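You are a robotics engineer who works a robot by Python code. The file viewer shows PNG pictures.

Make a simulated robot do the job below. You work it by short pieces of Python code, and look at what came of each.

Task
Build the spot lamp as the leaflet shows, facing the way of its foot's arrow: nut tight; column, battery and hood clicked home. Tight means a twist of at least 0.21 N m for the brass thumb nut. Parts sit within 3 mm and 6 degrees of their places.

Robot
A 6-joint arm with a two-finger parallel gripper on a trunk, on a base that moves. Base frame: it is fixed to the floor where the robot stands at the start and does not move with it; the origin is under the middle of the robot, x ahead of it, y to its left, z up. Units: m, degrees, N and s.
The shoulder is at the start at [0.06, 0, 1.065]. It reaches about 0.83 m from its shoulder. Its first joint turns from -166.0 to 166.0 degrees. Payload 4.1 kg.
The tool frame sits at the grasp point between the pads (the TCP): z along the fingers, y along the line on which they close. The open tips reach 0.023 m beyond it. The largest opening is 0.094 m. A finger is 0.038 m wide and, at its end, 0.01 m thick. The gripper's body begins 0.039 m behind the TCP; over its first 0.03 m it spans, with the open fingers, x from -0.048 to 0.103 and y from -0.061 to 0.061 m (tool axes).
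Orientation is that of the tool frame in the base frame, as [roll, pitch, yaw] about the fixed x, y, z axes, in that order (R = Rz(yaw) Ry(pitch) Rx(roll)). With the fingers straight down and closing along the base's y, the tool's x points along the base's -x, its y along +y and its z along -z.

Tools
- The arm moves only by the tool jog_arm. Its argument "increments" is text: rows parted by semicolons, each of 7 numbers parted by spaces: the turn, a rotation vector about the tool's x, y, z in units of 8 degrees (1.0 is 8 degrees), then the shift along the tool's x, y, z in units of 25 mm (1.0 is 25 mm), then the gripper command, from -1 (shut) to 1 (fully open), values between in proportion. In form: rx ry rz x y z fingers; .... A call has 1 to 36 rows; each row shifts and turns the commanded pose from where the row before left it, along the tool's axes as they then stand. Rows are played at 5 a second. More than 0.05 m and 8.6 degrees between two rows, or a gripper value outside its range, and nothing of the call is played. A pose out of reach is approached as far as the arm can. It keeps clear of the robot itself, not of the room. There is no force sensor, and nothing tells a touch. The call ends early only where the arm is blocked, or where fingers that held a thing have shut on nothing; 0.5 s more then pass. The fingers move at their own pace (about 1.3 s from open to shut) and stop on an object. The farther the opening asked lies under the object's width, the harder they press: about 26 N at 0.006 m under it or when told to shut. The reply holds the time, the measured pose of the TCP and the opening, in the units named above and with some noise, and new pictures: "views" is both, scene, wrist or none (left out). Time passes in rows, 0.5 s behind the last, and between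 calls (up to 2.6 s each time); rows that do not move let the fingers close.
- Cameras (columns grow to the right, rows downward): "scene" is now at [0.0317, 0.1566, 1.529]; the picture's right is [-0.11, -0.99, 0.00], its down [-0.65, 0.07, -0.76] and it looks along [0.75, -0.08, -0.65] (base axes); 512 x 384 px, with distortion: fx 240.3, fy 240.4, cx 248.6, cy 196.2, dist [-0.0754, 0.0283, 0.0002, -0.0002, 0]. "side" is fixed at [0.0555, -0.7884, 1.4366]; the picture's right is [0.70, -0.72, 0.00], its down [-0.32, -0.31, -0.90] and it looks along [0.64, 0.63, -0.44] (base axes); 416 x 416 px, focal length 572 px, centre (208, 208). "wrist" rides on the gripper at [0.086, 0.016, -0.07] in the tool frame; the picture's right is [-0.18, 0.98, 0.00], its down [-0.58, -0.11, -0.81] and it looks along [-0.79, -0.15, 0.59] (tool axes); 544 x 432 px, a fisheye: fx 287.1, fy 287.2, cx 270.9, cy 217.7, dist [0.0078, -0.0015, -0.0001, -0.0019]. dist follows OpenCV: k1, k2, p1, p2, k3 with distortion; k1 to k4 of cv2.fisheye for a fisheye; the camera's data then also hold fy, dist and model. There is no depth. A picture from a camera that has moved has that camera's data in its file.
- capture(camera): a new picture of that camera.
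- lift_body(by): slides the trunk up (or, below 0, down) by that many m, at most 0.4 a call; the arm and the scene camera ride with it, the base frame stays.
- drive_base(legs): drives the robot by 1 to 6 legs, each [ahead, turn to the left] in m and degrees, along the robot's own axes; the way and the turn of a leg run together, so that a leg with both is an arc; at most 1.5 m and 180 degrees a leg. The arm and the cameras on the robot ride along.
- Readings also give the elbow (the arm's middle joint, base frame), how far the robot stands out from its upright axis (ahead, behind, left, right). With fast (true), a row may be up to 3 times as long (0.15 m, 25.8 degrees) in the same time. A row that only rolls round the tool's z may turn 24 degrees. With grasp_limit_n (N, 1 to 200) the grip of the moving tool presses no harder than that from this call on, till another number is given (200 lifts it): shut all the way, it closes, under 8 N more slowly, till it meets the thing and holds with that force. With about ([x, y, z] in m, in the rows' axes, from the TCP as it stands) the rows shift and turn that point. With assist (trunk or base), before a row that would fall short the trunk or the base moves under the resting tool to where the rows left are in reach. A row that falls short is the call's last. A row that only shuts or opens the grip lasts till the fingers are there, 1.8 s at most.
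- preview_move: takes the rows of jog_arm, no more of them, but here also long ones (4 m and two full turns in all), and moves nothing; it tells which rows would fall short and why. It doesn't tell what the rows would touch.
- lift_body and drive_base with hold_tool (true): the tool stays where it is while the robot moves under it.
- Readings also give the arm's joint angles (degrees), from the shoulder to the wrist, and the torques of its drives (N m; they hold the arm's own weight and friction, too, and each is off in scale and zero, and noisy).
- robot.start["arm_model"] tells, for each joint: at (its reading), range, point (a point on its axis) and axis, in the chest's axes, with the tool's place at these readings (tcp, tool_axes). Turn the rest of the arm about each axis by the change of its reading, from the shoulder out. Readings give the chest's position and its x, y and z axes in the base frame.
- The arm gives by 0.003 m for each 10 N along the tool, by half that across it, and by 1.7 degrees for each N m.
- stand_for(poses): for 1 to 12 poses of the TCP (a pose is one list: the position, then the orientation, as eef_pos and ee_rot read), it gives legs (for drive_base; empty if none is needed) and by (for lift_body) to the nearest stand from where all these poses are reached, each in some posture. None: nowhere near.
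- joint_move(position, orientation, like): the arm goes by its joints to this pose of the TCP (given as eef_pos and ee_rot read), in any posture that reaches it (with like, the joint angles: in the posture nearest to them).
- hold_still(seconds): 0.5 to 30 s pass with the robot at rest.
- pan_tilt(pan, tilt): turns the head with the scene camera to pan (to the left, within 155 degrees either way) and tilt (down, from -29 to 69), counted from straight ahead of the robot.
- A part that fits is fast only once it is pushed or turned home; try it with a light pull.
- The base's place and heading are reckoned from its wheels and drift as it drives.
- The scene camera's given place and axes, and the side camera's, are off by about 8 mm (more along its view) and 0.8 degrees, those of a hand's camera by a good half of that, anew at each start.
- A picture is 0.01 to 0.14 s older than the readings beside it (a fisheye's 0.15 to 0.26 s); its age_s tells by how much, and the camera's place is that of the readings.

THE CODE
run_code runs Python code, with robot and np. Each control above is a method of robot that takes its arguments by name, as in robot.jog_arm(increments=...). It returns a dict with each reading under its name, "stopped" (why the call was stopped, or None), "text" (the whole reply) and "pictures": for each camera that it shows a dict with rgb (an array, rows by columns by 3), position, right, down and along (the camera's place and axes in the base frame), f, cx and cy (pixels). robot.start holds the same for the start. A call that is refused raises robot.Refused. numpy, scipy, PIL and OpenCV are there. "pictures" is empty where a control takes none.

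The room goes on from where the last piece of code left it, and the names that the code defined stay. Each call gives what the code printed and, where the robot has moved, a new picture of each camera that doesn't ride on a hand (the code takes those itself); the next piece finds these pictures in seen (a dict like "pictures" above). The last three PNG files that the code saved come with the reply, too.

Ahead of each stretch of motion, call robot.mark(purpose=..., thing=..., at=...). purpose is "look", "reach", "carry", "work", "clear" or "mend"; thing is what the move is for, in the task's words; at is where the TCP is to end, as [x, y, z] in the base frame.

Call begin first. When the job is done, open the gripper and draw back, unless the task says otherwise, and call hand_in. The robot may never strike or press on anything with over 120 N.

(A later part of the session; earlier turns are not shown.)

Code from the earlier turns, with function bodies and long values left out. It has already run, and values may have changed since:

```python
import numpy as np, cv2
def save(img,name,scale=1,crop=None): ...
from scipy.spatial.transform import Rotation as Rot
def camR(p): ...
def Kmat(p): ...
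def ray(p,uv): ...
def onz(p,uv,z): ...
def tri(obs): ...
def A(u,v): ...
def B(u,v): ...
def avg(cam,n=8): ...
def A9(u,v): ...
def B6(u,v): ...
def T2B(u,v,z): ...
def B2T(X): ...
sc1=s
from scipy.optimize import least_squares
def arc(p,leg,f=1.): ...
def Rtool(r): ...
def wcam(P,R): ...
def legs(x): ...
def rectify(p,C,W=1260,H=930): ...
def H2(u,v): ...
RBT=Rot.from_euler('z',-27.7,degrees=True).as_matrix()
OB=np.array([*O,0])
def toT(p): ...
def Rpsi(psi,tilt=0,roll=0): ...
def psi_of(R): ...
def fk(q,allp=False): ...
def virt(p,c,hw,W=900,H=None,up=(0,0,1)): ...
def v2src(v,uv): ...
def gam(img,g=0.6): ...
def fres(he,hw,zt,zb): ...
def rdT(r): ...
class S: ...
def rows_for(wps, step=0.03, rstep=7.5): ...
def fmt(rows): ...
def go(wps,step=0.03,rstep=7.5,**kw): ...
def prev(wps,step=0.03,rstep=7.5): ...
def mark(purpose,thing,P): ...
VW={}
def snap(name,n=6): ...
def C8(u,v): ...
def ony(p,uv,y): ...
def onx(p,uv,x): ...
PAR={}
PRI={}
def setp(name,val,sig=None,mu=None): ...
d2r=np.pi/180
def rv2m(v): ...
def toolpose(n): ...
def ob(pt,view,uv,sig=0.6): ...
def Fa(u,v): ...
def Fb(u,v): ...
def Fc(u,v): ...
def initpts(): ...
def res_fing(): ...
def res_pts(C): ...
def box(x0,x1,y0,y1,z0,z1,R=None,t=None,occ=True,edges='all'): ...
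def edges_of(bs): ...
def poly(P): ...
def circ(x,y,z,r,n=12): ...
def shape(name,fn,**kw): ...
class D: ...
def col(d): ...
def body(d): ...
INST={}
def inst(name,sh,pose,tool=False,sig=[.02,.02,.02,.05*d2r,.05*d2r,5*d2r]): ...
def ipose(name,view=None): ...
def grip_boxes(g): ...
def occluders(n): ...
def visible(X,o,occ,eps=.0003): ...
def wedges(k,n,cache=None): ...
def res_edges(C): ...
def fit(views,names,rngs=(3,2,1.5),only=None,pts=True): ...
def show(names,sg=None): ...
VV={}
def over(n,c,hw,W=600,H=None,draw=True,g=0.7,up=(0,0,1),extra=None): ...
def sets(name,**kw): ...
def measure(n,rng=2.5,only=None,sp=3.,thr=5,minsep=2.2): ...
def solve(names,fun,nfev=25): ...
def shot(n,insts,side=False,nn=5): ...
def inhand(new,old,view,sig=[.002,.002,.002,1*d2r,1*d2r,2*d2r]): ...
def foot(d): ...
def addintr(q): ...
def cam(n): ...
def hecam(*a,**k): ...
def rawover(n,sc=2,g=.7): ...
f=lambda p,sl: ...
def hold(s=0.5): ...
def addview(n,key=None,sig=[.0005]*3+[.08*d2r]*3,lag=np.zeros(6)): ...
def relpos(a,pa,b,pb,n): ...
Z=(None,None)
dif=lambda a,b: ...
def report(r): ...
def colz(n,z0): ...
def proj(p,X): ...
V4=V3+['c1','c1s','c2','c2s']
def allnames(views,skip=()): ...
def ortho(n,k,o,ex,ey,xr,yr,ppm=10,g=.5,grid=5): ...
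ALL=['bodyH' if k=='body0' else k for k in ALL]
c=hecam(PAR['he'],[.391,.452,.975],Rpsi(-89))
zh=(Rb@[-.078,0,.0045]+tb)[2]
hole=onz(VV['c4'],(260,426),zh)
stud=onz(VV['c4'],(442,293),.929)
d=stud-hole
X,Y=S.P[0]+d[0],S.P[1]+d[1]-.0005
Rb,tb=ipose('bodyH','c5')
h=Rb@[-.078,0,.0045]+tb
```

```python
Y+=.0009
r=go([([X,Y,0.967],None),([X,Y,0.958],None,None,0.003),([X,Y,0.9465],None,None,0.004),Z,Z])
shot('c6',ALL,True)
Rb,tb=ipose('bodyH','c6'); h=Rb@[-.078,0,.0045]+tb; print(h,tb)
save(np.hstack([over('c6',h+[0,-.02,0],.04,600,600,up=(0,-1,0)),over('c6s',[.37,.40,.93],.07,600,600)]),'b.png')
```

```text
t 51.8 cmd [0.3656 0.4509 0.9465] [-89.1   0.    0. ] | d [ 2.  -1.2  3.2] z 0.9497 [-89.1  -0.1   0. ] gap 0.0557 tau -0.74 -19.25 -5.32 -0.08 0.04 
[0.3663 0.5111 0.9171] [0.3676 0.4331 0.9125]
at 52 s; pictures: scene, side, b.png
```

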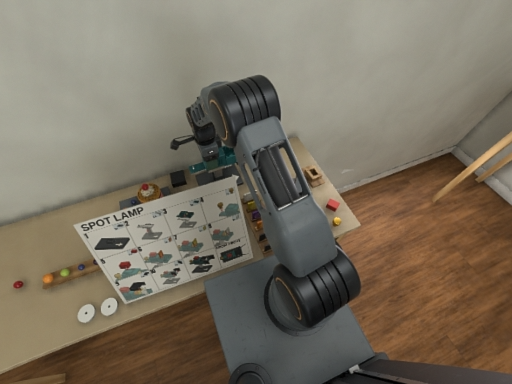

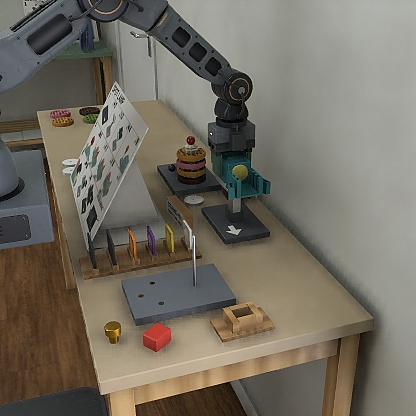

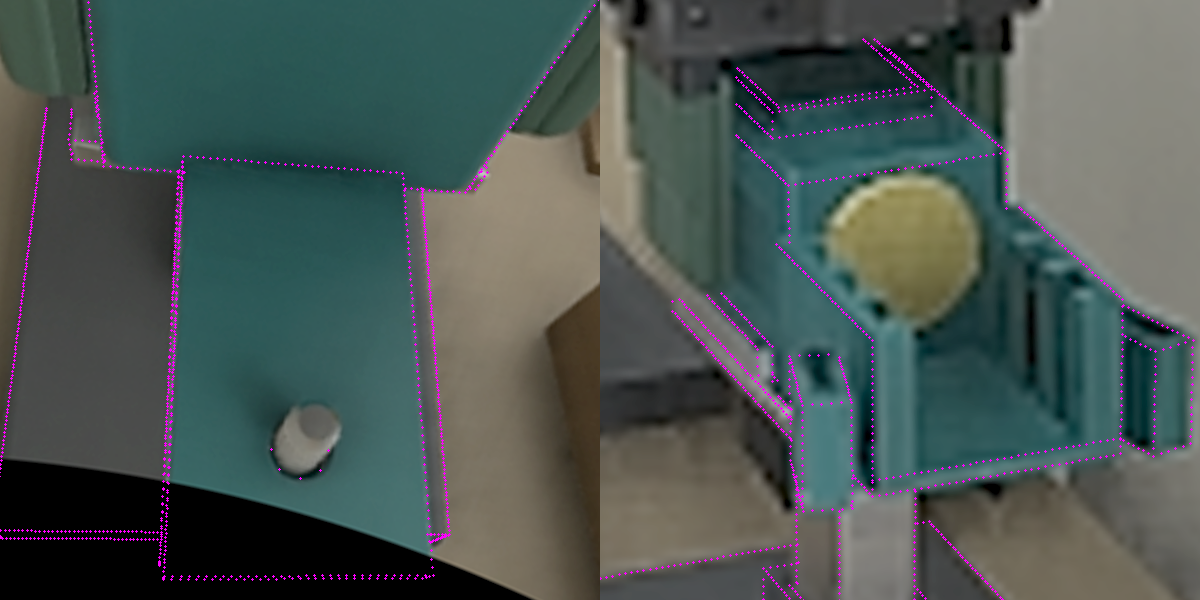

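```python
LT=tri([(cam('w1'),H2(366,413)),(cam('w2'),H2(733,430)),(cam('side'),B6(532,318))]); LB=tri([(cam('w1'),H2(566,10)),(cam('w2'),H2(753,14)),(cam('side'),B6(165,1050))]); print(LT,LB)
for n,uv in (('a1',(405,126)),('a1',(250,178)),('a2',(378,100)),('a0',(412,141)),('c2',(645,450)),('c2',(645,510))): print('skirt',onz(cam(n),H2(*uv),0))
print('tabback',onz(cam('c2'),H2(783,150),.801),onz(cam('c1'),H2(775,150),.801))
print('cam',ony(cam('side'),(40+75/6,20+415/6),VW['a0']['Pc'][1]+.016+.013)-VW['a0']['Pc'],ony(cam('side'),(40+148/6,20+462/6),VW['a0']['Pc'][1]+.004)-VW['a0']['Pc'])
nut=onz(cam('side'),B(172,780),.833); bat=onz(cam('side'),B(349,807),.828); print(nut,bat)
VW['sc1']=toT(sc1)
save(np.vstack([np.hstack([over(n,nut-[0,0,.015],.03,400,400,draw=False,extra=[nut,nut-[0,0,.032]]) for n in ('side','b2','c2')]),np.hstack([over(n,bat-[0,0,.012],.04,400,400,draw=False,extra=[bat]) for n in ('side','a0','c2')])]),'a.png')
```

```text
(array([0.1794, 0.4282, 1.0571]), [np.float64(0.0028378832131706784), np.float64(0.003963492636629639), np.float64(0.0015561921391194112)]) (array([0.0249, 0.4225, 0.7993]), [np.float64(0.0005738743486190052), np.float64(0.0006782720968837498), np.float64(0.00023422190707176493)])
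skirt [ 0.4885 -0.2365  0.    ]
skirt [ 0.4952 -0.6233  0.    ]
skirt [ 0.4885 -0.249   0.    ]
skirt [ 0.4923 -0.2391  0.    ]
skirt [ 0.4954 -1.2003  0.    ]
skirt [ 0.4909 -1.59    0.    ]
tabback [0.4808 0.1734 0.801 ] [0.4786 0.3667 0.801 ]
cam [-0.1092  0.029   0.0707] [-0.0952  0.004   0.0644]
[0.0299 0.0967 0.833 ] [0.0972 0.0617 0.828 ]
at 52 s; pictures: a.png
```

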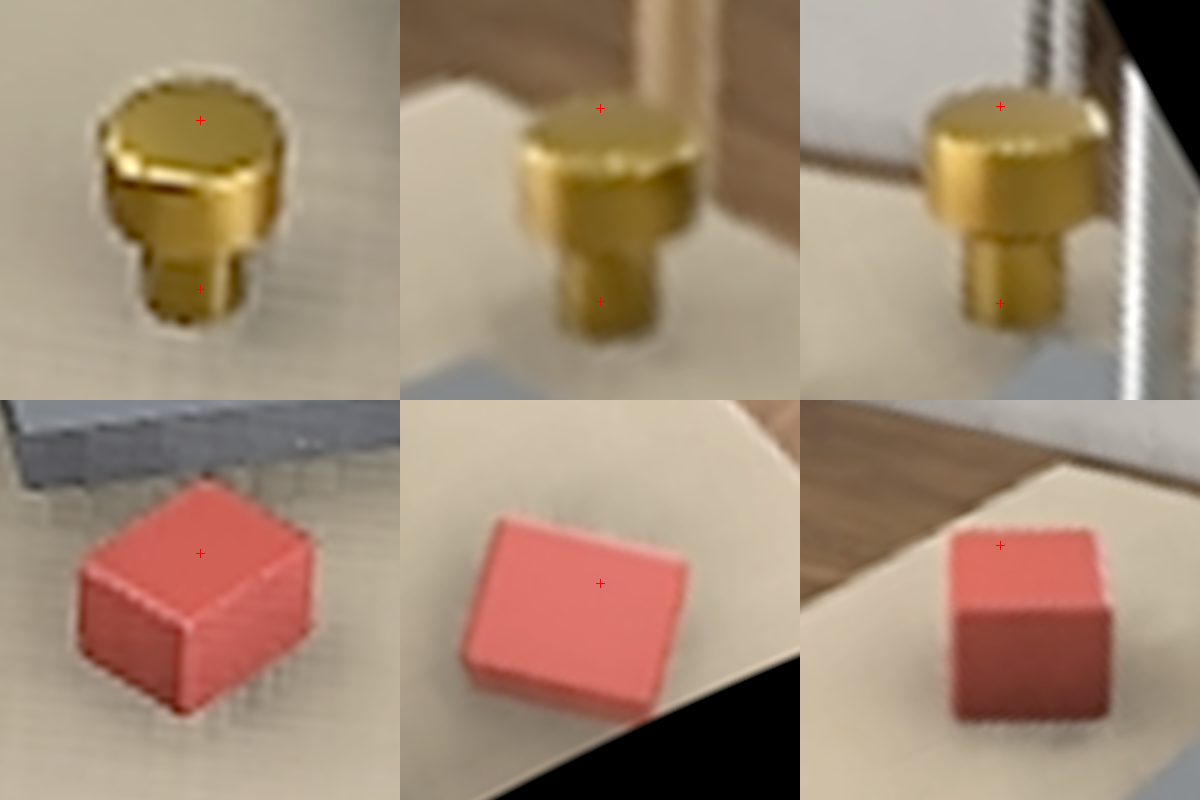

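```python
vb={n:VV[n] for n in ('side','a0','c2')}
vn={n:virt(cam(n),nut-[0,0,.015],.03,400,400) for n in ('side','b2','c2')}
nutT,e=tri([(vn['side'],(193,125)),(vn['b2'],(212,128)),(vn['c2'],(217,117))]); print(nutT,np.round(e,4))
batT,e=tri([(vb['side'],(197,148)),(vb['a0'],(176,210)),(vb['c2'],(228,168))]); print(batT,np.round(e,4))
cs=np.array([onz(vb['a0'],uv,batT[2]) for uv in ((100,116),(291,160),(254,305),(58,254))]); print(cs,np.linalg.norm(cs-np.roll(cs,1,0),axis=1),np.degrees(np.arctan2(*(cs-np.roll(cs,1,0))[:,1::-1].T)))
def drop(new,old,n,sig=[.002]*3+[.4*d2r]*2+[1*d2r]):
    R_,t_=ipose(old,n); inst(new,INST[old][0],[*t_,np.degrees(np.arctan2(R_[1,0],R_[0,0]))],sig=sig); show(['i_'+new])
    ALL[:]=[new if k==old else k for k in ALL]
drop('body','bodyH','c6')
mark('clear','lamp housing',[0.362,0.42,1.02])
r=go([([X,Y,0.9485],None),(None,None,0.076),([X,Y,1.0],None,None,0.022),([0.362,0.425,1.022],None,None,0.02),Z,Z])
shot('d1',ALL,True)
save(rawover('d1',2)[:620],'a.png')
mark('reach','brass thumb nut',[nutT[0],nutT[1],0.835])
r=go([([0.33,0.31,1.02],Rpsi(-68),0.06),([0.2,0.16,0.99],Rpsi(-20)),([0.06,0.10,0.92],Rpsi(25)),([nutT[0],nutT[1],0.88],Rpsi(35),None,0.02),Z,Z],step=0.035)
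shot('d2',ALL,True)
save(np.hstack([over('d2',nutT-[0,0,.015],.03,500,500,draw=False,extra=[nutT,nutT-[0,0,.03]]),over('d2',batT,.04,500,500,draw=False,extra=cs)]),'b.png')
```

```text
[0.029  0.0989 0.8308] [0.0002 0.0004 0.0006]
[0.0973 0.0681 0.8244] [0.0006 0.0004 0.0003]
[[0.1215 0.067  0.8244]
 [0.09   0.0443 0.8244]
 [0.0727 0.069  0.8244]
 [0.1051 0.0913 0.8244]] [0.0293 0.0388 0.0302 0.0394] [ -56.0993 -144.1977  125.0071   34.4156]
i_body [367.6 433.1 912.5] [  0.     0.   -89.06] 
t 54.1 cmd [0.362 0.425 1.022] [-89.1   0.    0. ] | d [ 0.9 -0.8 -0.1] z 1.0219 [-89.1  -0.    0. ] gap 0.0758 tau -0.67 -20.45 -6.7 0.09 0.04 
t 59.0 cmd [0.029  0.0989 0.88  ] [35.  0.  0.] | d [ 0.2  1.1 -1.7] z 0.8783 [35.1  0.  -0. ] gap 0.06 tau -0.09 -16.1 -3.62 0.08 0.03
at 59 s; pictures: scene, side, a.png, b.png
```

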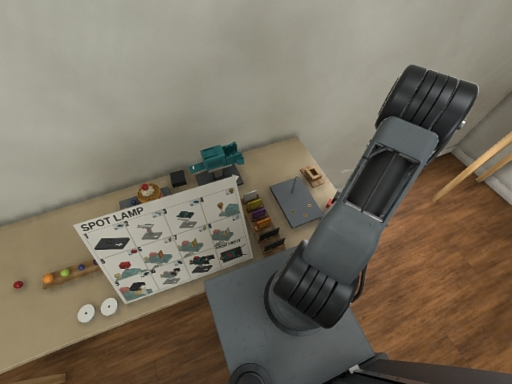

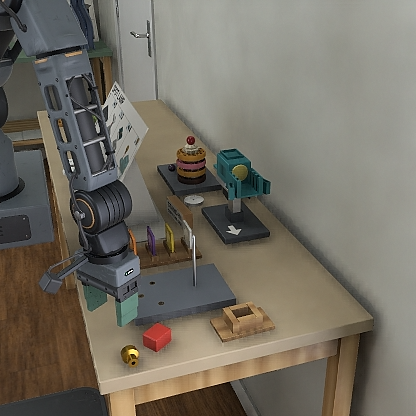

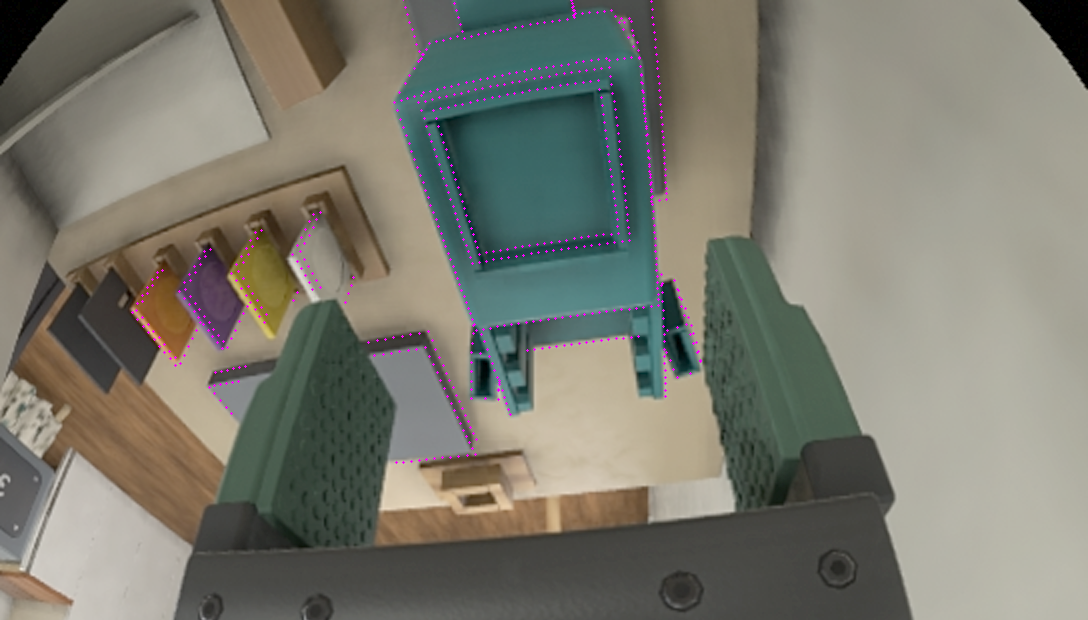

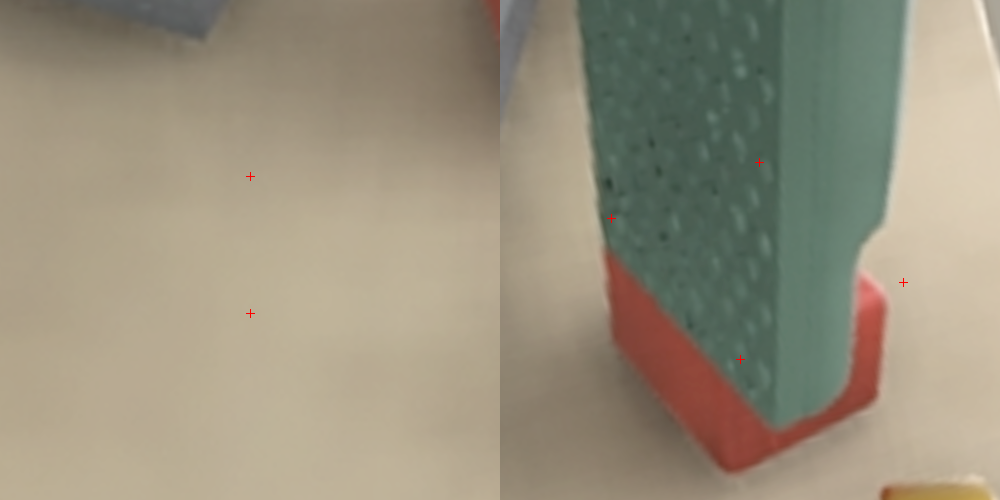

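```python
now=avg('side',4)
save(np.hstack([cv2.resize(x[300:390,85:185],None,fx=4,fy=4,interpolation=cv2.INTER_CUBIC) for x in (VW['d1s']['rgb'],VW['d2s']['rgb'],now['rgb'])]),'a.png')
w=avg('wrist',4)
print(np.abs(w['rgb'].astype(float)-VW['d2']['rgb']).mean())
save(rawover('d2',2)[:620],'b.png')
print(S.r['text'])
```

```text
5.263103100036311
t: 59.0
eef_pos: [0.4926, -0.1266, 0.8783]
ee_rot: [180.0, 0.0, -172.6]
finger_gap: 0.06
joint angles: [56.0, 39.1, 0.0, 126.2, -0.1, 14.7, -91.3]
joint torques: [-0.09, -16.1, 1.05, -3.62, 0.12, 0.08, 0.03]
elbow: [0.4805, -0.004, 1.3742]
joints allow a turn about the tool's z of: [260.0, -80.0]
trunk travel left (down, up): [-0.584, 0.006]
robot x, y, heading: [0.4042, 0.2469, -27.9]
stands out: [0.307, 0.259, 0.271, 0.344]
chest position: [0.4046, 0.2455, 1.1544]
chest axes: [[0.8821, -0.4711, 0.0], [0.4711, 0.8821, 0.0], [0.0, 0.0, 1.0]]
head pan, tilt: [-21.9, 57.0]
at 59 s; pictures: a.png, b.png
```

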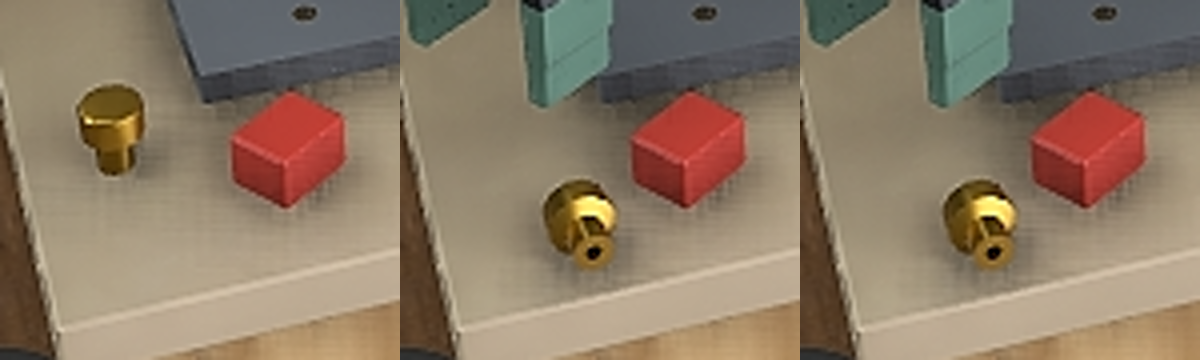

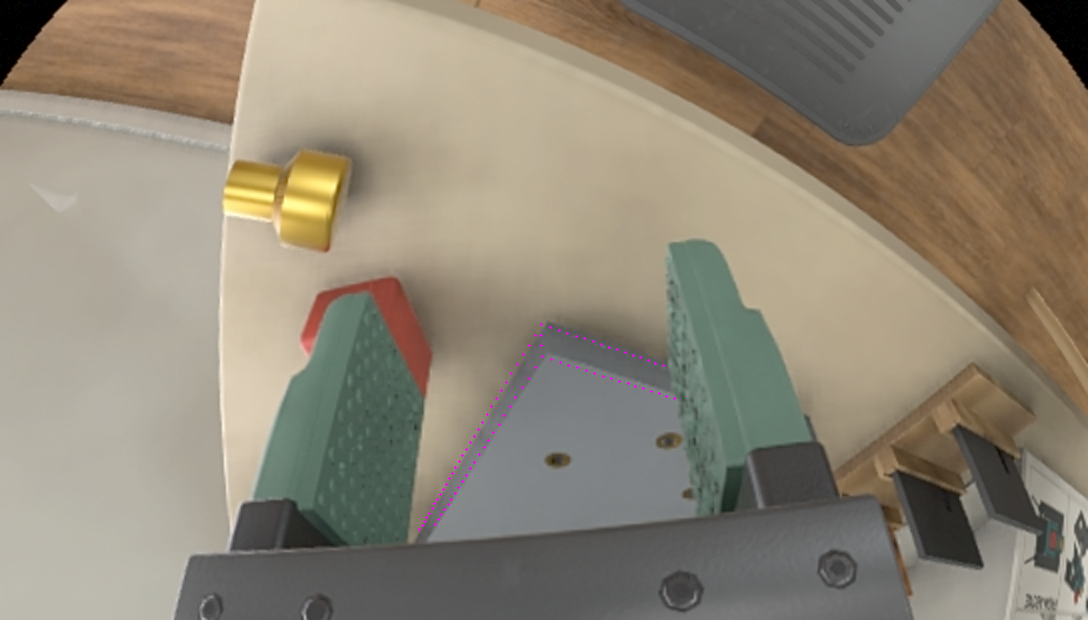

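```python
shot('d2',ALL,True)
NUT=dict(R=.0135,r=.0075,H=.030,k=.0125,c=.0035)
def nutpts(top,ax,N=NUT,n=40):
    ax=np.array(ax,float)/np.linalg.norm(ax); a=np.cross(ax,[.3,.2,1]); a/=np.linalg.norm(a); b=np.cross(ax,a); t=np.arange(n)*2*np.pi/n
    ring=lambda s,r:top+s*ax+r*(np.cos(t)[:,None]*a+np.sin(t)[:,None]*b)
    return [ring(0,N['R']-.001),ring(.001,N['R']),ring(N['k'],N['R']),ring(N['k']+N['c'],N['r']),ring(N['H'],N['r'])]
kc,e=tri([(cam('d2'),H2(312,200)),(cam('d2s'),(85+181/4,300+214/4))]); print(kc,e)
se,e=tri([(cam('d2'),H2(232,190)),(cam('d2s'),(85+194/4-.4,300+252/4-.4))]); print(se,e)
ax=se-kc; ax[2]=0; ax/=np.linalg.norm(ax); print(np.degrees(np.arctan2(ax[1],ax[0])))
E=np.concatenate(nutpts(kc-.0065*ax,ax)); E0=np.concatenate(nutpts(nutT,[0,0,-1]))
def dots(img,v,E,colr=(255,0,255)):
    for u in proj(v,E): cv2.circle(img,(int(round(u[0])),int(round(u[1]))),1,colr,-1)
    return img
def overE(n,c,hw,W,E,H=None,**k):
    im=over(n,c,hw,W,H or W,draw=False,**k); return dots(im,VV[n],E)
save(np.hstack([overE('d2',kc+.008*ax,.028,400,E),overE('d2s',kc+.008*ax,.028,400,E),overE('c2',nutT-[0,0,.015],.028,400,E0)]),'a.png')
```

```text
[0.0463 0.041  0.8105] [np.float64(0.0014498035951490394), np.float64(0.001449803595148991)]
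[0.0472 0.0173 0.8123] [np.float64(0.000263540247407352), np.float64(0.0002635402474073487)]
-87.82342449223505
at 59 s; pictures: a.png
```

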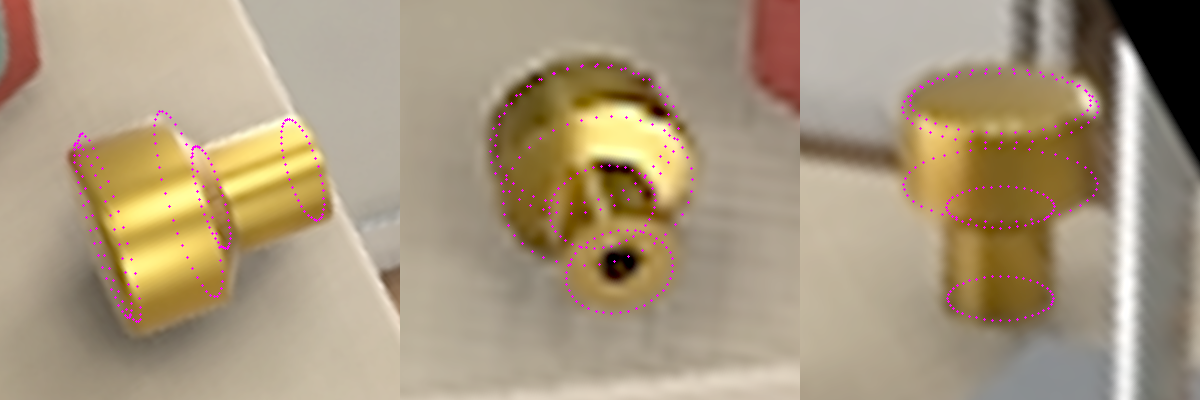

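```python
shape('bat',lambda d:[box(-d.l,d.l,-d.w,d.w,-d.h,0)],l=(19.5,1),w=(15,1),h=(24,2))
inst('bat0','bat',[.0973,.0681,.8244,35]); ALL.append('bat0')
for n in ('side','a0','c2','c3','b1','d2'): VW[n]['inst'].append('bat0')
VW['d1s']['inst']=['body','col']; PRI['v_d2'][1][:3]=.001
sets('body',hw=(27.5,.5),hh=(53,1),bx=(-13,2),bl=(23,1),bw=(18.8,1),bh=(6,1),dx=(84,2),dy=(39,1),dh=(27,2))
V5=V4+['d1','d1s','d2','c3']
sg=fit(['d1','d2','side','a0','c2'],['v_d1','v_d2','i_bat0','s_bat'],(6,4,3,2),pts=False)
names=allnames(V5); sg=fit(V5,names,(3,2,1.5))
show(['he','fing','c_side','v_d1','v_d2','v_a0','i_col','i_foot','i_body0','i_body','s_body','i_bat0','s_bat','i_gp','s_gp'],sg)
kc,e=tri([(cam('d2'),H2(312,200)),(cam('d2s'),(85+181/4,300+214/4))]); print(kc,e)
save(np.hstack([over('d2',[.09,.09,.81],.06,600,500),over('d1',[.368,.44,.967],.04,600,500,g=.5)]),'a.png')
```

```text
n 1583 rms 0.79
n 5853 rms 0.56
he [-1.2  0.7  2.2] [-0.71 -0.17 -0.34] +-[0.3 0.1 0.4]
fing [ 19.   23.  -27.7]
c_side [-0.8 -0.5 -8.9] [0.13 0.63 0.12] +-[1.3 1.2 1.2]
v_d1 [ 1.1 -1.3  0.8] [ 0.03 -0.04  0.2 ] +-[0.3 0.3 0.3]
v_d2 [ 1.1  0.2 -0.6] [-0.01 -0.02  0.08] +-[0.6 0.5 0.6]
v_a0 [ 0.5 -0.3 -0.5] [-0.02  0.02 -0.08] +-[0.4 0.4 0.3]
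i_col [368.2 425.9 911.1] [ -0.06   0.08 -89.2 ] +-[0.3 0.4 0.5]
i_foot [367.6 426.4 815.4] [ -0.07  -0.02 -89.28] +-[0.3 0.4 0.5]
i_body0 [389.9 162.5 799.2] [ -0.01   0.08 -89.15] +-[0.3 0.3 0.5]
i_body [367.7 433.4 913. ] [ -0.19   0.24 -89.24] +-[0.3 0.4 0.5]
s_body hx=36.5 hw=27.5 hh=52.8 xt=-92.9 tw=16.0 tt=4.2 xs=-77.8 sr=3.9 xf=95.8 wo=30.2 wi=26.0 ft=3.9 wh=38.2 bx=-11.3 bl=23.0 bw=19.4 bh=5.7 bt=2.4 dl=13.3 dw=5.5 dh=26.6 da=15.2 dx=85.5 dy=38.3
i_bat0 [ 97.3  68.6 823.3] [ 0.  -0.  35.3] +-[0.4 0.4 0.5]
s_bat l=19.1 w=15.0 h=24.3
i_gp [259.5 189.3 816.1] [ 0.01 -0.03  0.41] +-[0.3 0.3 0.5]
s_gp L=188.8 w=64.9 h=15.5
[0.0462 0.04   0.8115] [np.float64(0.000943897040412166), np.float64(0.0009438970404120946)]
at 59 s; pictures: a.png
```

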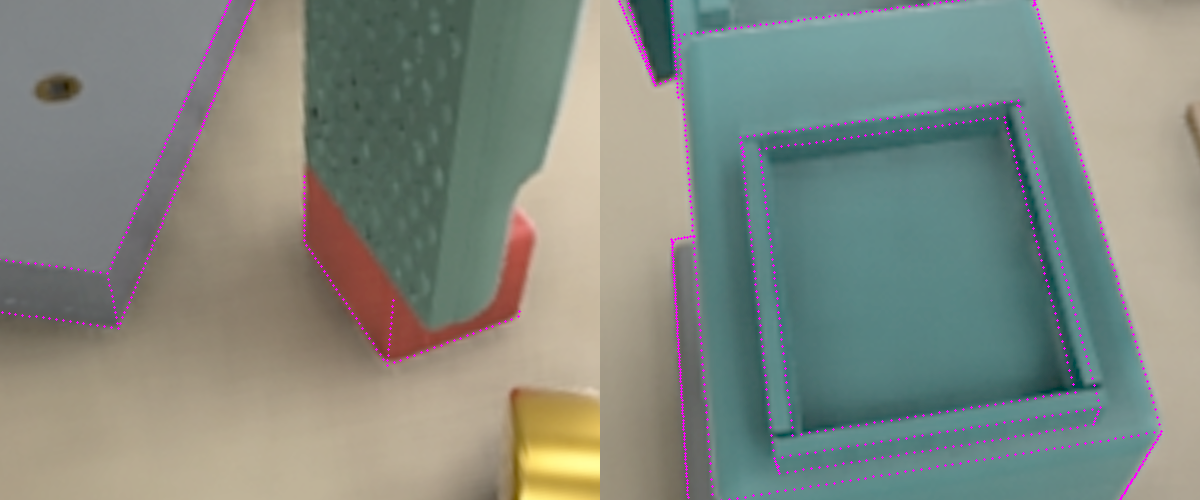

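```python
ZT=0.7998
def nutcontour(n,c,hw=.03,W=500,sat=.36):
    v=virt(cam(n),c,hw,W,W); im=cv2.GaussianBlur(v['rgb'],(0,0),1).astype(float); mx=im.max(2)+1
    m=(((im[...,:2].min(2)-im[...,2])/mx)>sat*.75).astype(np.uint8)
    m=cv2.morphologyEx(m,cv2.MORPH_CLOSE,np.ones((25,25),np.uint8))
    cs_=max(cv2.findContours(m,cv2.RETR_EXTERNAL,cv2.CHAIN_APPROX_NONE)[0],key=cv2.contourArea)[:,0]
    return v,cs_[::6].astype(float)
def sdhull(P,Q):
    h=P[cv2.convexHull(P.astype(np.float32),returnPoints=False)[:,0]]; e=np.roll(h,-1,0)-h; nr=np.stack([e[:,1],-e[:,0]],1); nr/=np.linalg.norm(nr,axis=1)[:,None]+1e-12
    if ((h.mean(0)-h)*nr).sum(1).mean()>0: nr=-nr
    return ((Q[:,None]-h[None])*nr[None]).sum(2).max(1)
def nutsd(v,Q,top,ax,N):
    rg=nutpts(top,ax,N); return np.minimum(sdhull(proj(v,np.concatenate(rg[:4])),Q),sdhull(proj(v,np.concatenate(rg[3:])),Q))
v,Q=nutcontour('d2',kc+.008*ax)
def unp(x): return np.array([x[0],x[1],ZT+x[3]]),[np.cos(x[2]),np.sin(x[2]),0],dict(R=x[3],r=x[4],H=x[5],k=x[6],c=x[7])
s_=least_squares(lambda x:nutsd(v,Q,*unp(x)),[.045,.047,-88*d2r,.014,.0075,.031,.0135,.003],x_scale=[.001,.001,.02]+[.001]*5,loss='soft_l1'); print(s_.x,s_.x[2]/d2r,np.abs(s_.fun).mean())
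ntop,nax,NUT=unp(s_.x); nax=np.array(nax)
im=dots(dots(np.ascontiguousarray(v['rgb']),v,np.concatenate(nutpts(ntop,nax,NUT))),dict(v),np.zeros((1,3)))
for q in Q: cv2.circle(im,(int(q[0]),int(q[1])),1,(0,0,255),-1)
save(im,'a.png')
tc=hecam(PAR['he'])
for uv in [(835,62),(940,238),(990,250),(1135,515)]: print(onx(tc,(355+(uv[0]-570+.5)/6-.5,110+(uv[1]+.5)/6-.5),.019))
print(wedges('bat0',None)[:4,0])
```

```text
[ 0.0432  0.0463 -1.4755  0.0132  0.0074  0.03    0.0117  0.0032] -84.53869772772354 1.6778526756100112
[0.019  0.0559 0.0203]
[0.019  0.0565 0.0028]
[0.019  0.0593 0.0015]
[ 0.019   0.0601 -0.0185]
[[0.0903 0.0453 0.8233]
 [0.1215 0.0674 0.8233]
 [0.1042 0.0919 0.8233]
 [0.073  0.0698 0.8233]]
at 59 s; pictures: a.png
```

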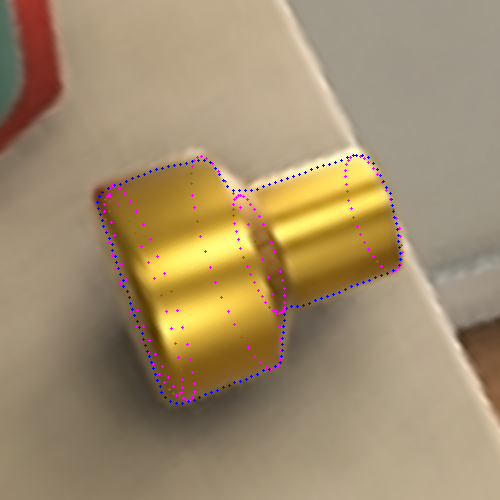

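```python
NUT.update(R=.0139,r=.0078,H=.0302,k=.012,c=.0035)
BETA=48
def nutgrasp(kc,yaw,c1=-.005,h=.0025,off=-.0015):
    a=np.array([np.cos(yaw*d2r),np.sin(yaw*d2r),0]); R=Rpsi(yaw+180,BETA)
    C1=np.array([kc[0]+off,kc[1],ZT+h])+c1*a; return C1+R@[.019,0,-.023],R
Pg,Rg=nutgrasp([.0445,.0403],-85); print(Pg,Rg[:,2])
CH=RBT.T@Rot.from_euler('z',-28.05,degrees=True).as_matrix(); CHP=RBT.T@(np.array([.4055,.2449,1.1548])-OB)
def ik(P,R,q0):
    def F(x):
        q=np.insert(x,2,0); p,r=fk(q); return np.r_[(CH@p+CHP-P)*100,Rot.from_matrix(CH@r@R.T).as_rotvec()*20,(x-np.delete(q0,2))*1e-4]
    s=least_squares(F,np.delete(np.array(q0,float),2)); return np.insert(s.x,2,0),np.abs(s.fun[:6]).max()
def qpath(wps,step=.03,rstep=7.5,every=3):
    rows,poses=rows_for(wps,step,rstep); q=np.array(S.r['joint angles']); out=[]
    for i,(P,R,g) in enumerate(poses):
        q,e=ik(P,R,q); out.append(q)
        if every and (i%every==0 or i==len(poses)-1): print(i,P.round(3),np.delete(q,2).round(0),'' if e<.02 else 'UNREACH')
    return out
Rs=Rpsi(95,BETA-90)
wps=[([.036,.075,.885],Rpsi(62,26),.036),(Pg+[0,0,.035],Rg),(Pg,Rg),(Pg+[0,0,.06],Rg),([.15,.10,.97],Rpsi(95,35)),([.30,.14,.97],Rpsi(95,0)),([.39,.20,.90],Rs),([.39,.20,.835],Rs)]
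_=qpath(wps); prev(wps[:3])
```

```text
[0.0422 0.0496 0.8318] [ 0.0648 -0.7403 -0.6691]
0 [0.03  0.094 0.881] [ 54.  39. 126. -21.  14. -74.] 
3 [0.035 0.08  0.884] [ 48.  40. 127. -72.  21. -34.] 
6 [0.038 0.067 0.879] [  45.   43.  129. -110.   30.  -10.] 
9 [0.041 0.054 0.87 ] [  46.   49.  132. -137.   45.    2.] 
12 [0.042 0.05  0.832] [  47.   58.  128. -145.   53.    5.] 
15 [0.064 0.06  0.907] [  43.   41.  134. -136.   42.   -4.] 
18 [0.128 0.09  0.954] [  34.   32.  129. -103.   29.  -31.] 
21 [0.2   0.113 0.97 ] [ 30.  33. 115. -47.  26. -83.] 
24 [0.275 0.133 0.97 ] [  28.   42.   94.   -7.   41. -118.] 
27 [0.33  0.16  0.947] [  28.   56.   73.   13.   60. -131.] 
30 [0.375 0.19  0.912] [  28.   76.   44.   29.   82. -134.] 
33 [0.39  0.2   0.857] [  28.   98.   13.   34.   94. -129.] UNREACH
34 [0.39  0.2   0.835] [  28.  100.   13.   34.   91. -130.] UNREACH
13 every row is in reach
at 59 s; pictures: scene, side
```

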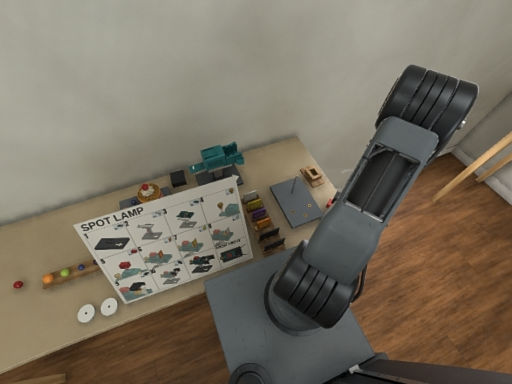

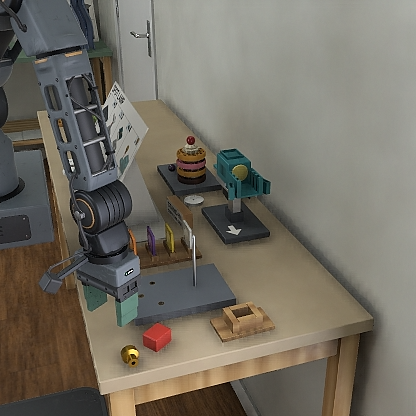

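```python
mark('mend','brass thumb nut',Pg)
r=go(wps[:2]+[Z,Z],rstep=5)
print(r['joint angles'])
shot('e1',ALL,True)
v,Q=nutcontour('e1',[.045,.033,.814])
def unp(x): return np.array([x[0],x[1],ZT+x[3]]),[np.cos(x[2]),np.sin(x[2]),0],dict(R=x[3],r=x[4],H=x[5],k=.012,c=.0035)
s_=least_squares(lambda x:nutsd(v,Q,*unp(x)),[.044,.0463,-85*d2r,.014,.0078,.030],x_scale=[.001,.001,.02]+[.001]*3,loss='soft_l1'); print(s_.x,s_.x[2]/d2r,np.abs(s_.fun).mean())
im=dots(np.ascontiguousarray(v['rgb']),v,np.concatenate(nutpts(*unp(s_.x))))
for q in Q: cv2.circle(im,(int(q[0]),int(q[1])),1,(0,0,255),-1)
save(np.hstack([im,cv2.resize(VW['e1']['rgb'][:250,110:440],None,fx=2,fy=2)]),'a.png')
```

```text
t 63.0 cmd [0.0422 0.0496 0.8668] [95. 48.  0.] | d [ 1.7 -0.9  0.7] z 0.8675 [95.1 47.7  0.1] gap 0.0358 tau -0.99 -17.32 -1.2 0.96 0.03 
[46.7, 50.6, 0.0, 132.2, -143.8, 50.0, 2.4]
[ 0.0447  0.0474 -1.4988  0.0133  0.0079  0.0324] -85.8721680098385 3.202594388993399
at 63 s; pictures: scene, side, a.png
```

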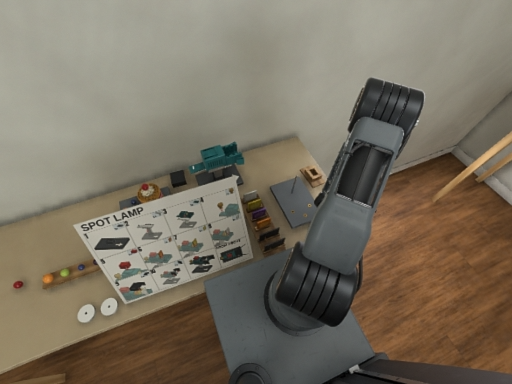

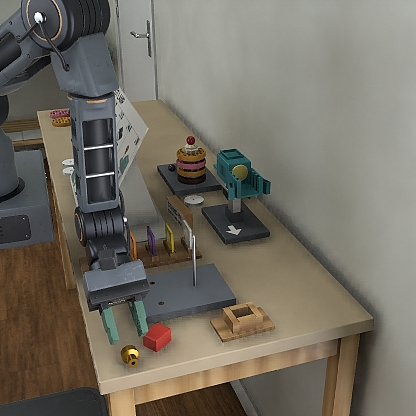

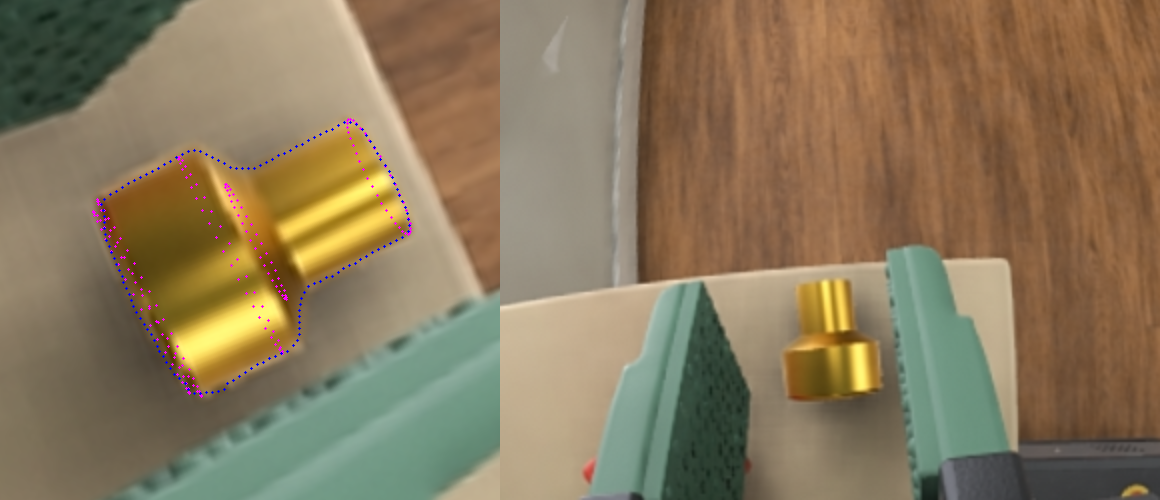

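```python
NUT.update(R=.0139,r=.008,H=.032,k=.014,c=.0035)
Pg2=Pg+[-.001,.0005,-.0003]
r=go([(Pg2+[0,0,.015],None,None,0.01),(Pg2,None,None,0.005),Z,(None,None,0.0),Z])
shot('e2',ALL,True)
def nutinhand(n,x0,sat=.36):
    P,R=toolpose(n)
    def unp(x): return P+R@[x[0],x[3],x[1]],R@[np.sin(x[2]),0,np.cos(x[2])],NUT
    x0=list(x0)[:3]+[0]; t,a,_=unp(x0); v,Q=nutcontour(n,t+a*.016,sat=sat)
    s=least_squares(lambda x:np.r_[nutsd(v,Q,*unp(x))+2,x[3]/.00003],x0,x_scale=[.001,.001,.02,.001],loss='cauchy',f_scale=3)
    im=dots(np.ascontiguousarray(v['rgb']),v,np.concatenate(nutpts(*unp(s.x))))
    for q in Q: cv2.circle(im,(int(q[0]),int(q[1])),1,(0,0,255),-1)
    print('nut in hand',(s.x[[0,3,1]]*1000).round(1),'ang',round(s.x[2]/d2r,1)); return s.x,im
P_,R_=toolpose('e2'); t0_=R_.T@(np.array([.0447,.047,ZT+.0139])-P_); print(t0_)
xn,im=nutinhand('e2',[t0_[0],t0_[2],42*d2r])
save(np.hstack([im,cv2.resize(VW['e2']['rgb'][:250,110:440],None,fx=2,fy=2)]),'a.png')
```

```text
t 65.3 cmd [0.0412 0.0501 0.8315] [95. 48.  0.] | d [ 0.9  0.9 -0. ] z 0.8315 [95.1 47.7  0.1] gap 0.0266 tau -0.68 -17.48 -0.61 0.98 0.05 
[-0.0103 -0.0022  0.0151]
nut in hand [-11.    0.3  14.6] ang 46.0
at 65 s; pictures: scene, side, a.png
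```

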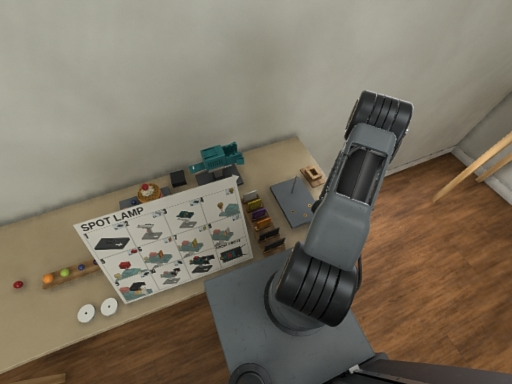

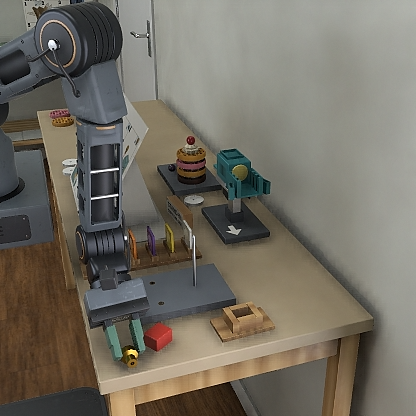

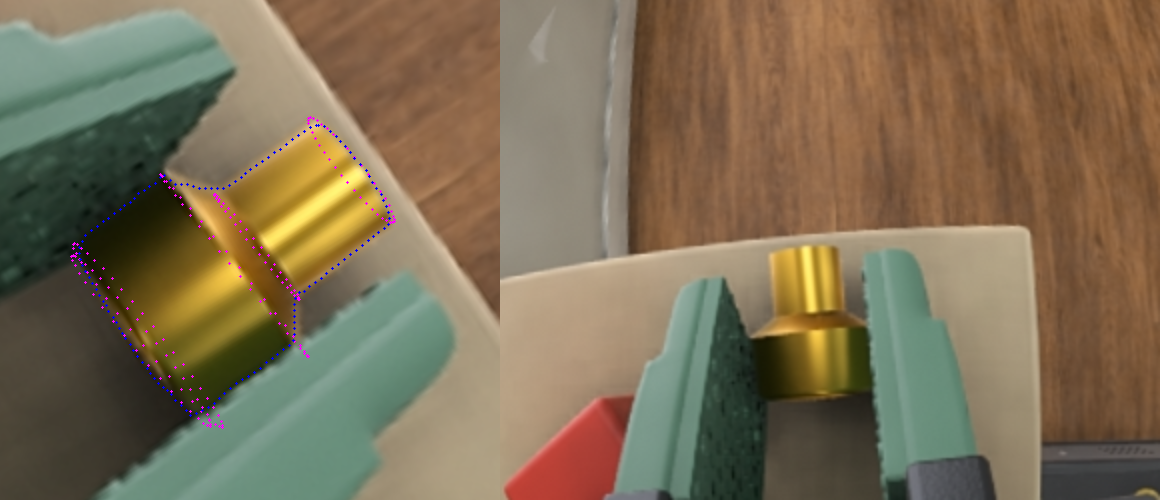

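```python
Rs=Rpsi(95,-42.3); Ps=np.array([.345,.245,.8356])
mark('mend','brass thumb nut',Ps)
wps=[(Pg2+[0,0,.015],None,None,.015),(Pg2+[0,0,.06],None),([.14,.095,.975],Rpsi(95,35)),([.29,.15,.975],Rpsi(95,0)),(Ps+[0,-.01,.05],Rs),(Ps+[0,0,.012],None,None,.015),Z,Z]
_=qpath(wps,every=6); prev(wps)
r=go(wps)
shot('e3',ALL,True)
P_,R_=toolpose('e3'); nb=P_+R_@[.0108,0,.0386]; print(nb)
save(np.hstack([overE('e3s',nb+[0,0,.02],.06,500,np.concatenate(nutpts(nb+[0,0,.032],[0,0,-1]))),cv2.resize(VW['e3']['rgb'][:250,110:440],None,fx=2,fy=2)]),'a.png')
```

```text
0 [0.041 0.05  0.847] [  47.   55.  130. -145.   52.    4.] 
6 [0.12  0.086 0.958] [  35.   31.  130. -104.   29.  -31.] 
12 [0.265 0.141 0.975] [  28.   39.   98.   -8.   40. -118.] 
18 [0.336 0.221 0.901] [  28.   66.   66.   31.   71. -139.] 
24 [0.345 0.245 0.848] [  27.   77.   57.   36.   75. -141.] 
25 every row is in reach
t 70.4 cmd [0.345  0.245  0.8476] [ 95.  -42.3  -0. ] | d [2.6 0.5 2.1] z 0.8497 [ 95.  -42.4   0.1] gap 0.0266 tau -0.42 -25.08 -5.34 0.67 0.02 
[0.3461 0.2635 0.8139]
at 70 s; pictures: scene, side, a.png
```

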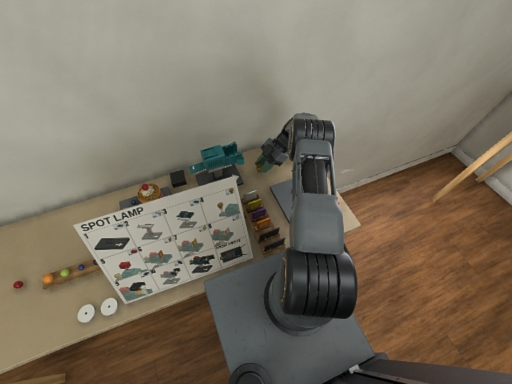

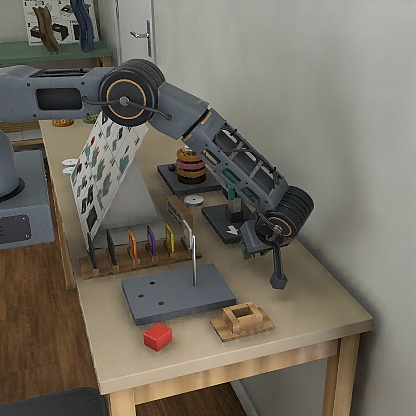

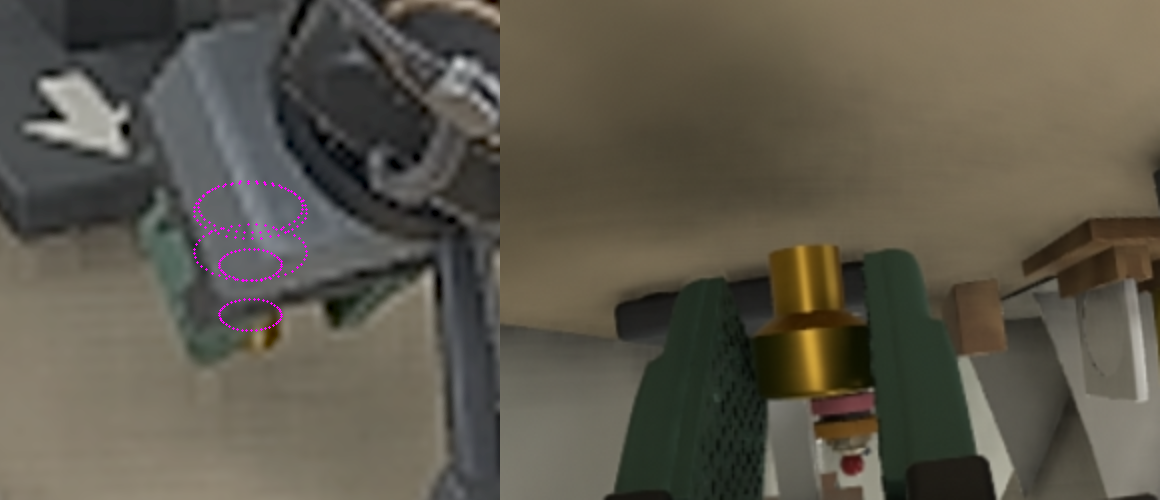

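```python
r=go([(Ps+[0,0,-.001],None,None,.004),Z,Z])
shot('e4',ALL,True)
PRI['v_e4'][1][:]=[.003]*3+[.3*d2r]*3
sg=fit(['e4'],['v_e4'],(6,4,3,2),pts=False); show(['v_e4'],sg)
P_,R_=toolpose('e4'); nb=P_+R_@[.0108,0,.0386]; print(nb)
save(over('e4',nb+[0,0,.02],.08,1000,600),'a.png')
```

```text
t 71.7 cmd [0.345  0.245  0.8346] [ 95.  -42.3  -0. ] | d [3.  0.  1.7] z 0.8363 [ 95.  -42.4   0.1] gap 0.0266 tau -0.73 -24.58 -6.11 0.72 0.07 
n 195 rms 0.79
v_e4 [ 5.3 -0.   1.9] [-0.27 -0.4   1.19] +-[0.2 0.2 0.2]
[0.3486 0.2627 0.8006]
at 72 s; pictures: scene, side, a.png
```

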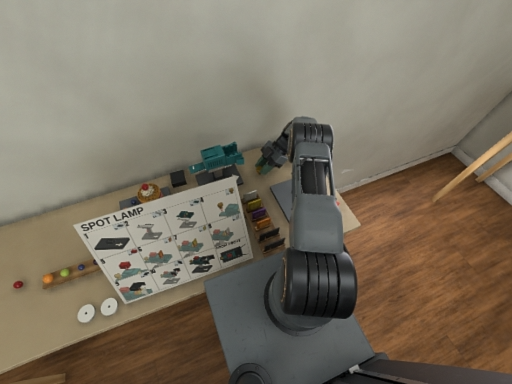

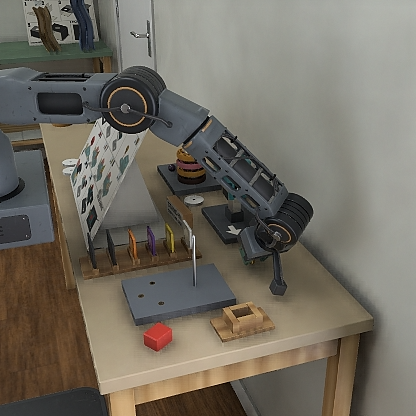

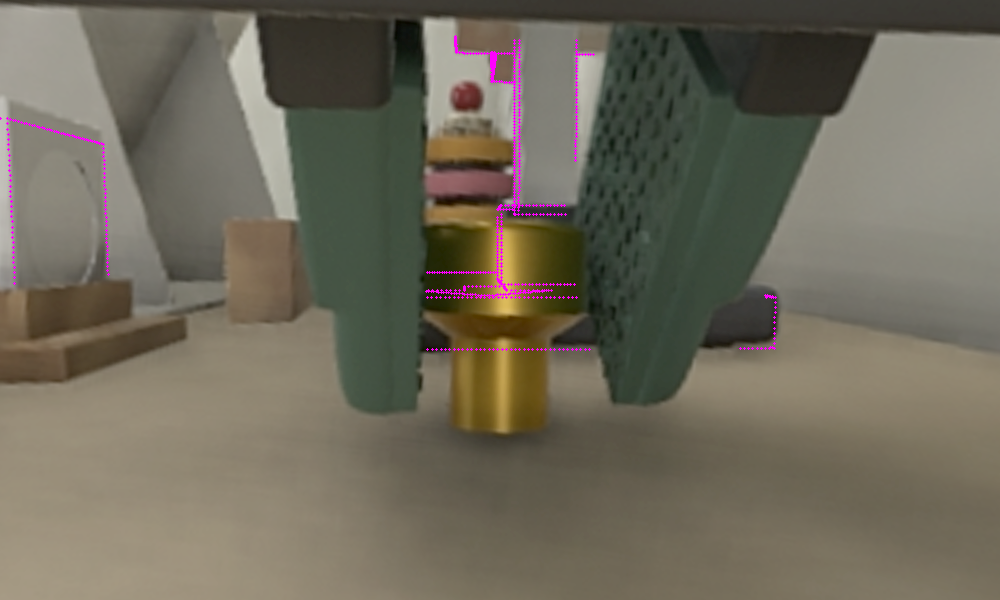

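```python
r=go([(Ps+[0,0,-.0028],None),Z])
Pn=np.array([.3462,.2632,.8352])
r=go([(None,None,.046),(Pn,Rpsi(95),.05),Z,Z],rstep=6)
shot('e5',ALL,True)
def nutstand(n,x0,z,sat=.36):
    v,Q=nutcontour(n,[x0[0],x0[1],z-.016],sat=sat)
    s=least_squares(lambda x:nutsd(v,Q,np.array([x[0],x[1],z]),[0,0,-1],NUT)+x[2]*1000,[*x0,.002],x_scale=.001,loss='cauchy',f_scale=3)
    im=dots(np.ascontiguousarray(v['rgb']),v,np.concatenate(nutpts(np.array([*s.x[:2],z]),[0,0,-1],NUT)))
    for q in Q: cv2.circle(im,(int(q[0]),int(q[1])),1,(0,0,255),-1)
    P,R=toolpose(n); print('nut',s.x,'in tool',(R.T@(np.array([*s.x[:2],z])-P)*1000).round(1)); return s.x[:2],im
xy,im=nutstand('e5',[.3475,.263],ZT+.032)
save(np.hstack([im,cv2.resize(VW['e5']['rgb'][:250,110:440],None,fx=2,fy=2)]),'a.png')
```

```text
t 72.2 cmd [0.345  0.245  0.8328] [ 95.  -42.3  -0. ] | d [ 2.9 -0.1  3.4] z 0.8362 [ 95.1 -42.5  -0. ] gap 0.0266 tau -0.34 -22.53 -5.73 0.4 0.01 
t 75.4 cmd [0.3462 0.2632 0.8352] [95.  0.  0.] | d [0.3 0.1 1.8] z 0.8370 [95.1  0.1  0.4] gap 0.0495 tau -0.25 -21.89 -5.55 0.14 0.05 
nut [0.344  0.2602 0.0025] in tool [2.9 2.8 5.2]
at 75 s; pictures: scene, side, a.png
```

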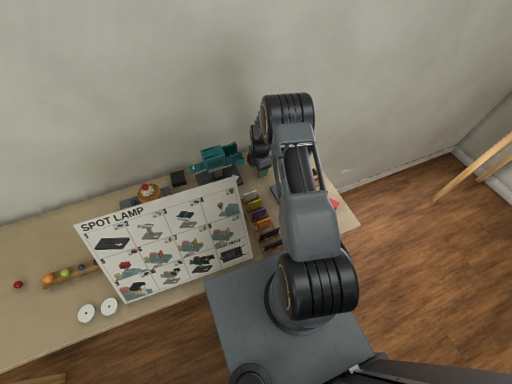

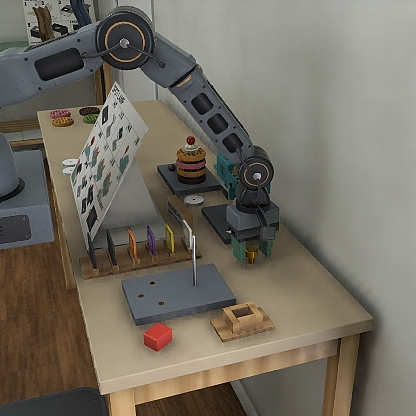

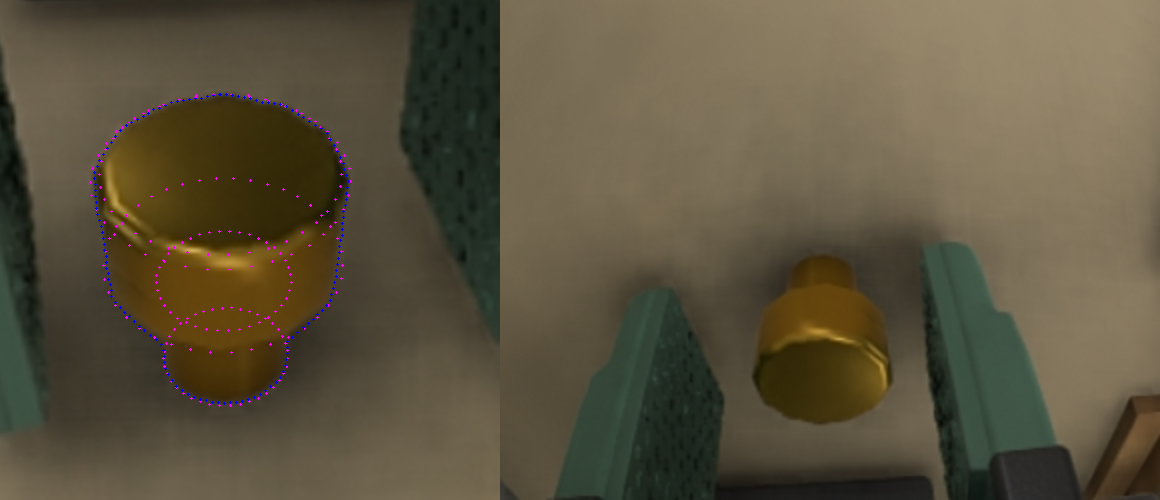

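```python
mark('reach','brass thumb nut',Pn+[-.0025,-.003,0])
r=go([(Pn+[-.0025,-.003,0],None,.036),Z,(None,None,0.0),Z])
shot('e6',ALL,True)
xy,im=nutstand('e6',xy,ZT+.032)
save(np.hstack([im,cv2.resize(VW['e6']['rgb'][:250,110:440],None,fx=2,fy=2)]),'a.png')
save(rawover('e6',2)[:620],'b.png')
```

```text
t 76.7 cmd [0.3437 0.2602 0.8352] [95.  0.  0.] | d [ 1.1 -1.4  0.8] z 0.8360 [94.9 -0.2 -0.1] gap 0.0266 tau -0.5 -22.82 -5.21 0.01 0.07 
nut [0.3448 0.2588 0.0037] in tool [-0.1  0.   4.2]
at 77 s; pictures: scene, side, a.png, b.png
```

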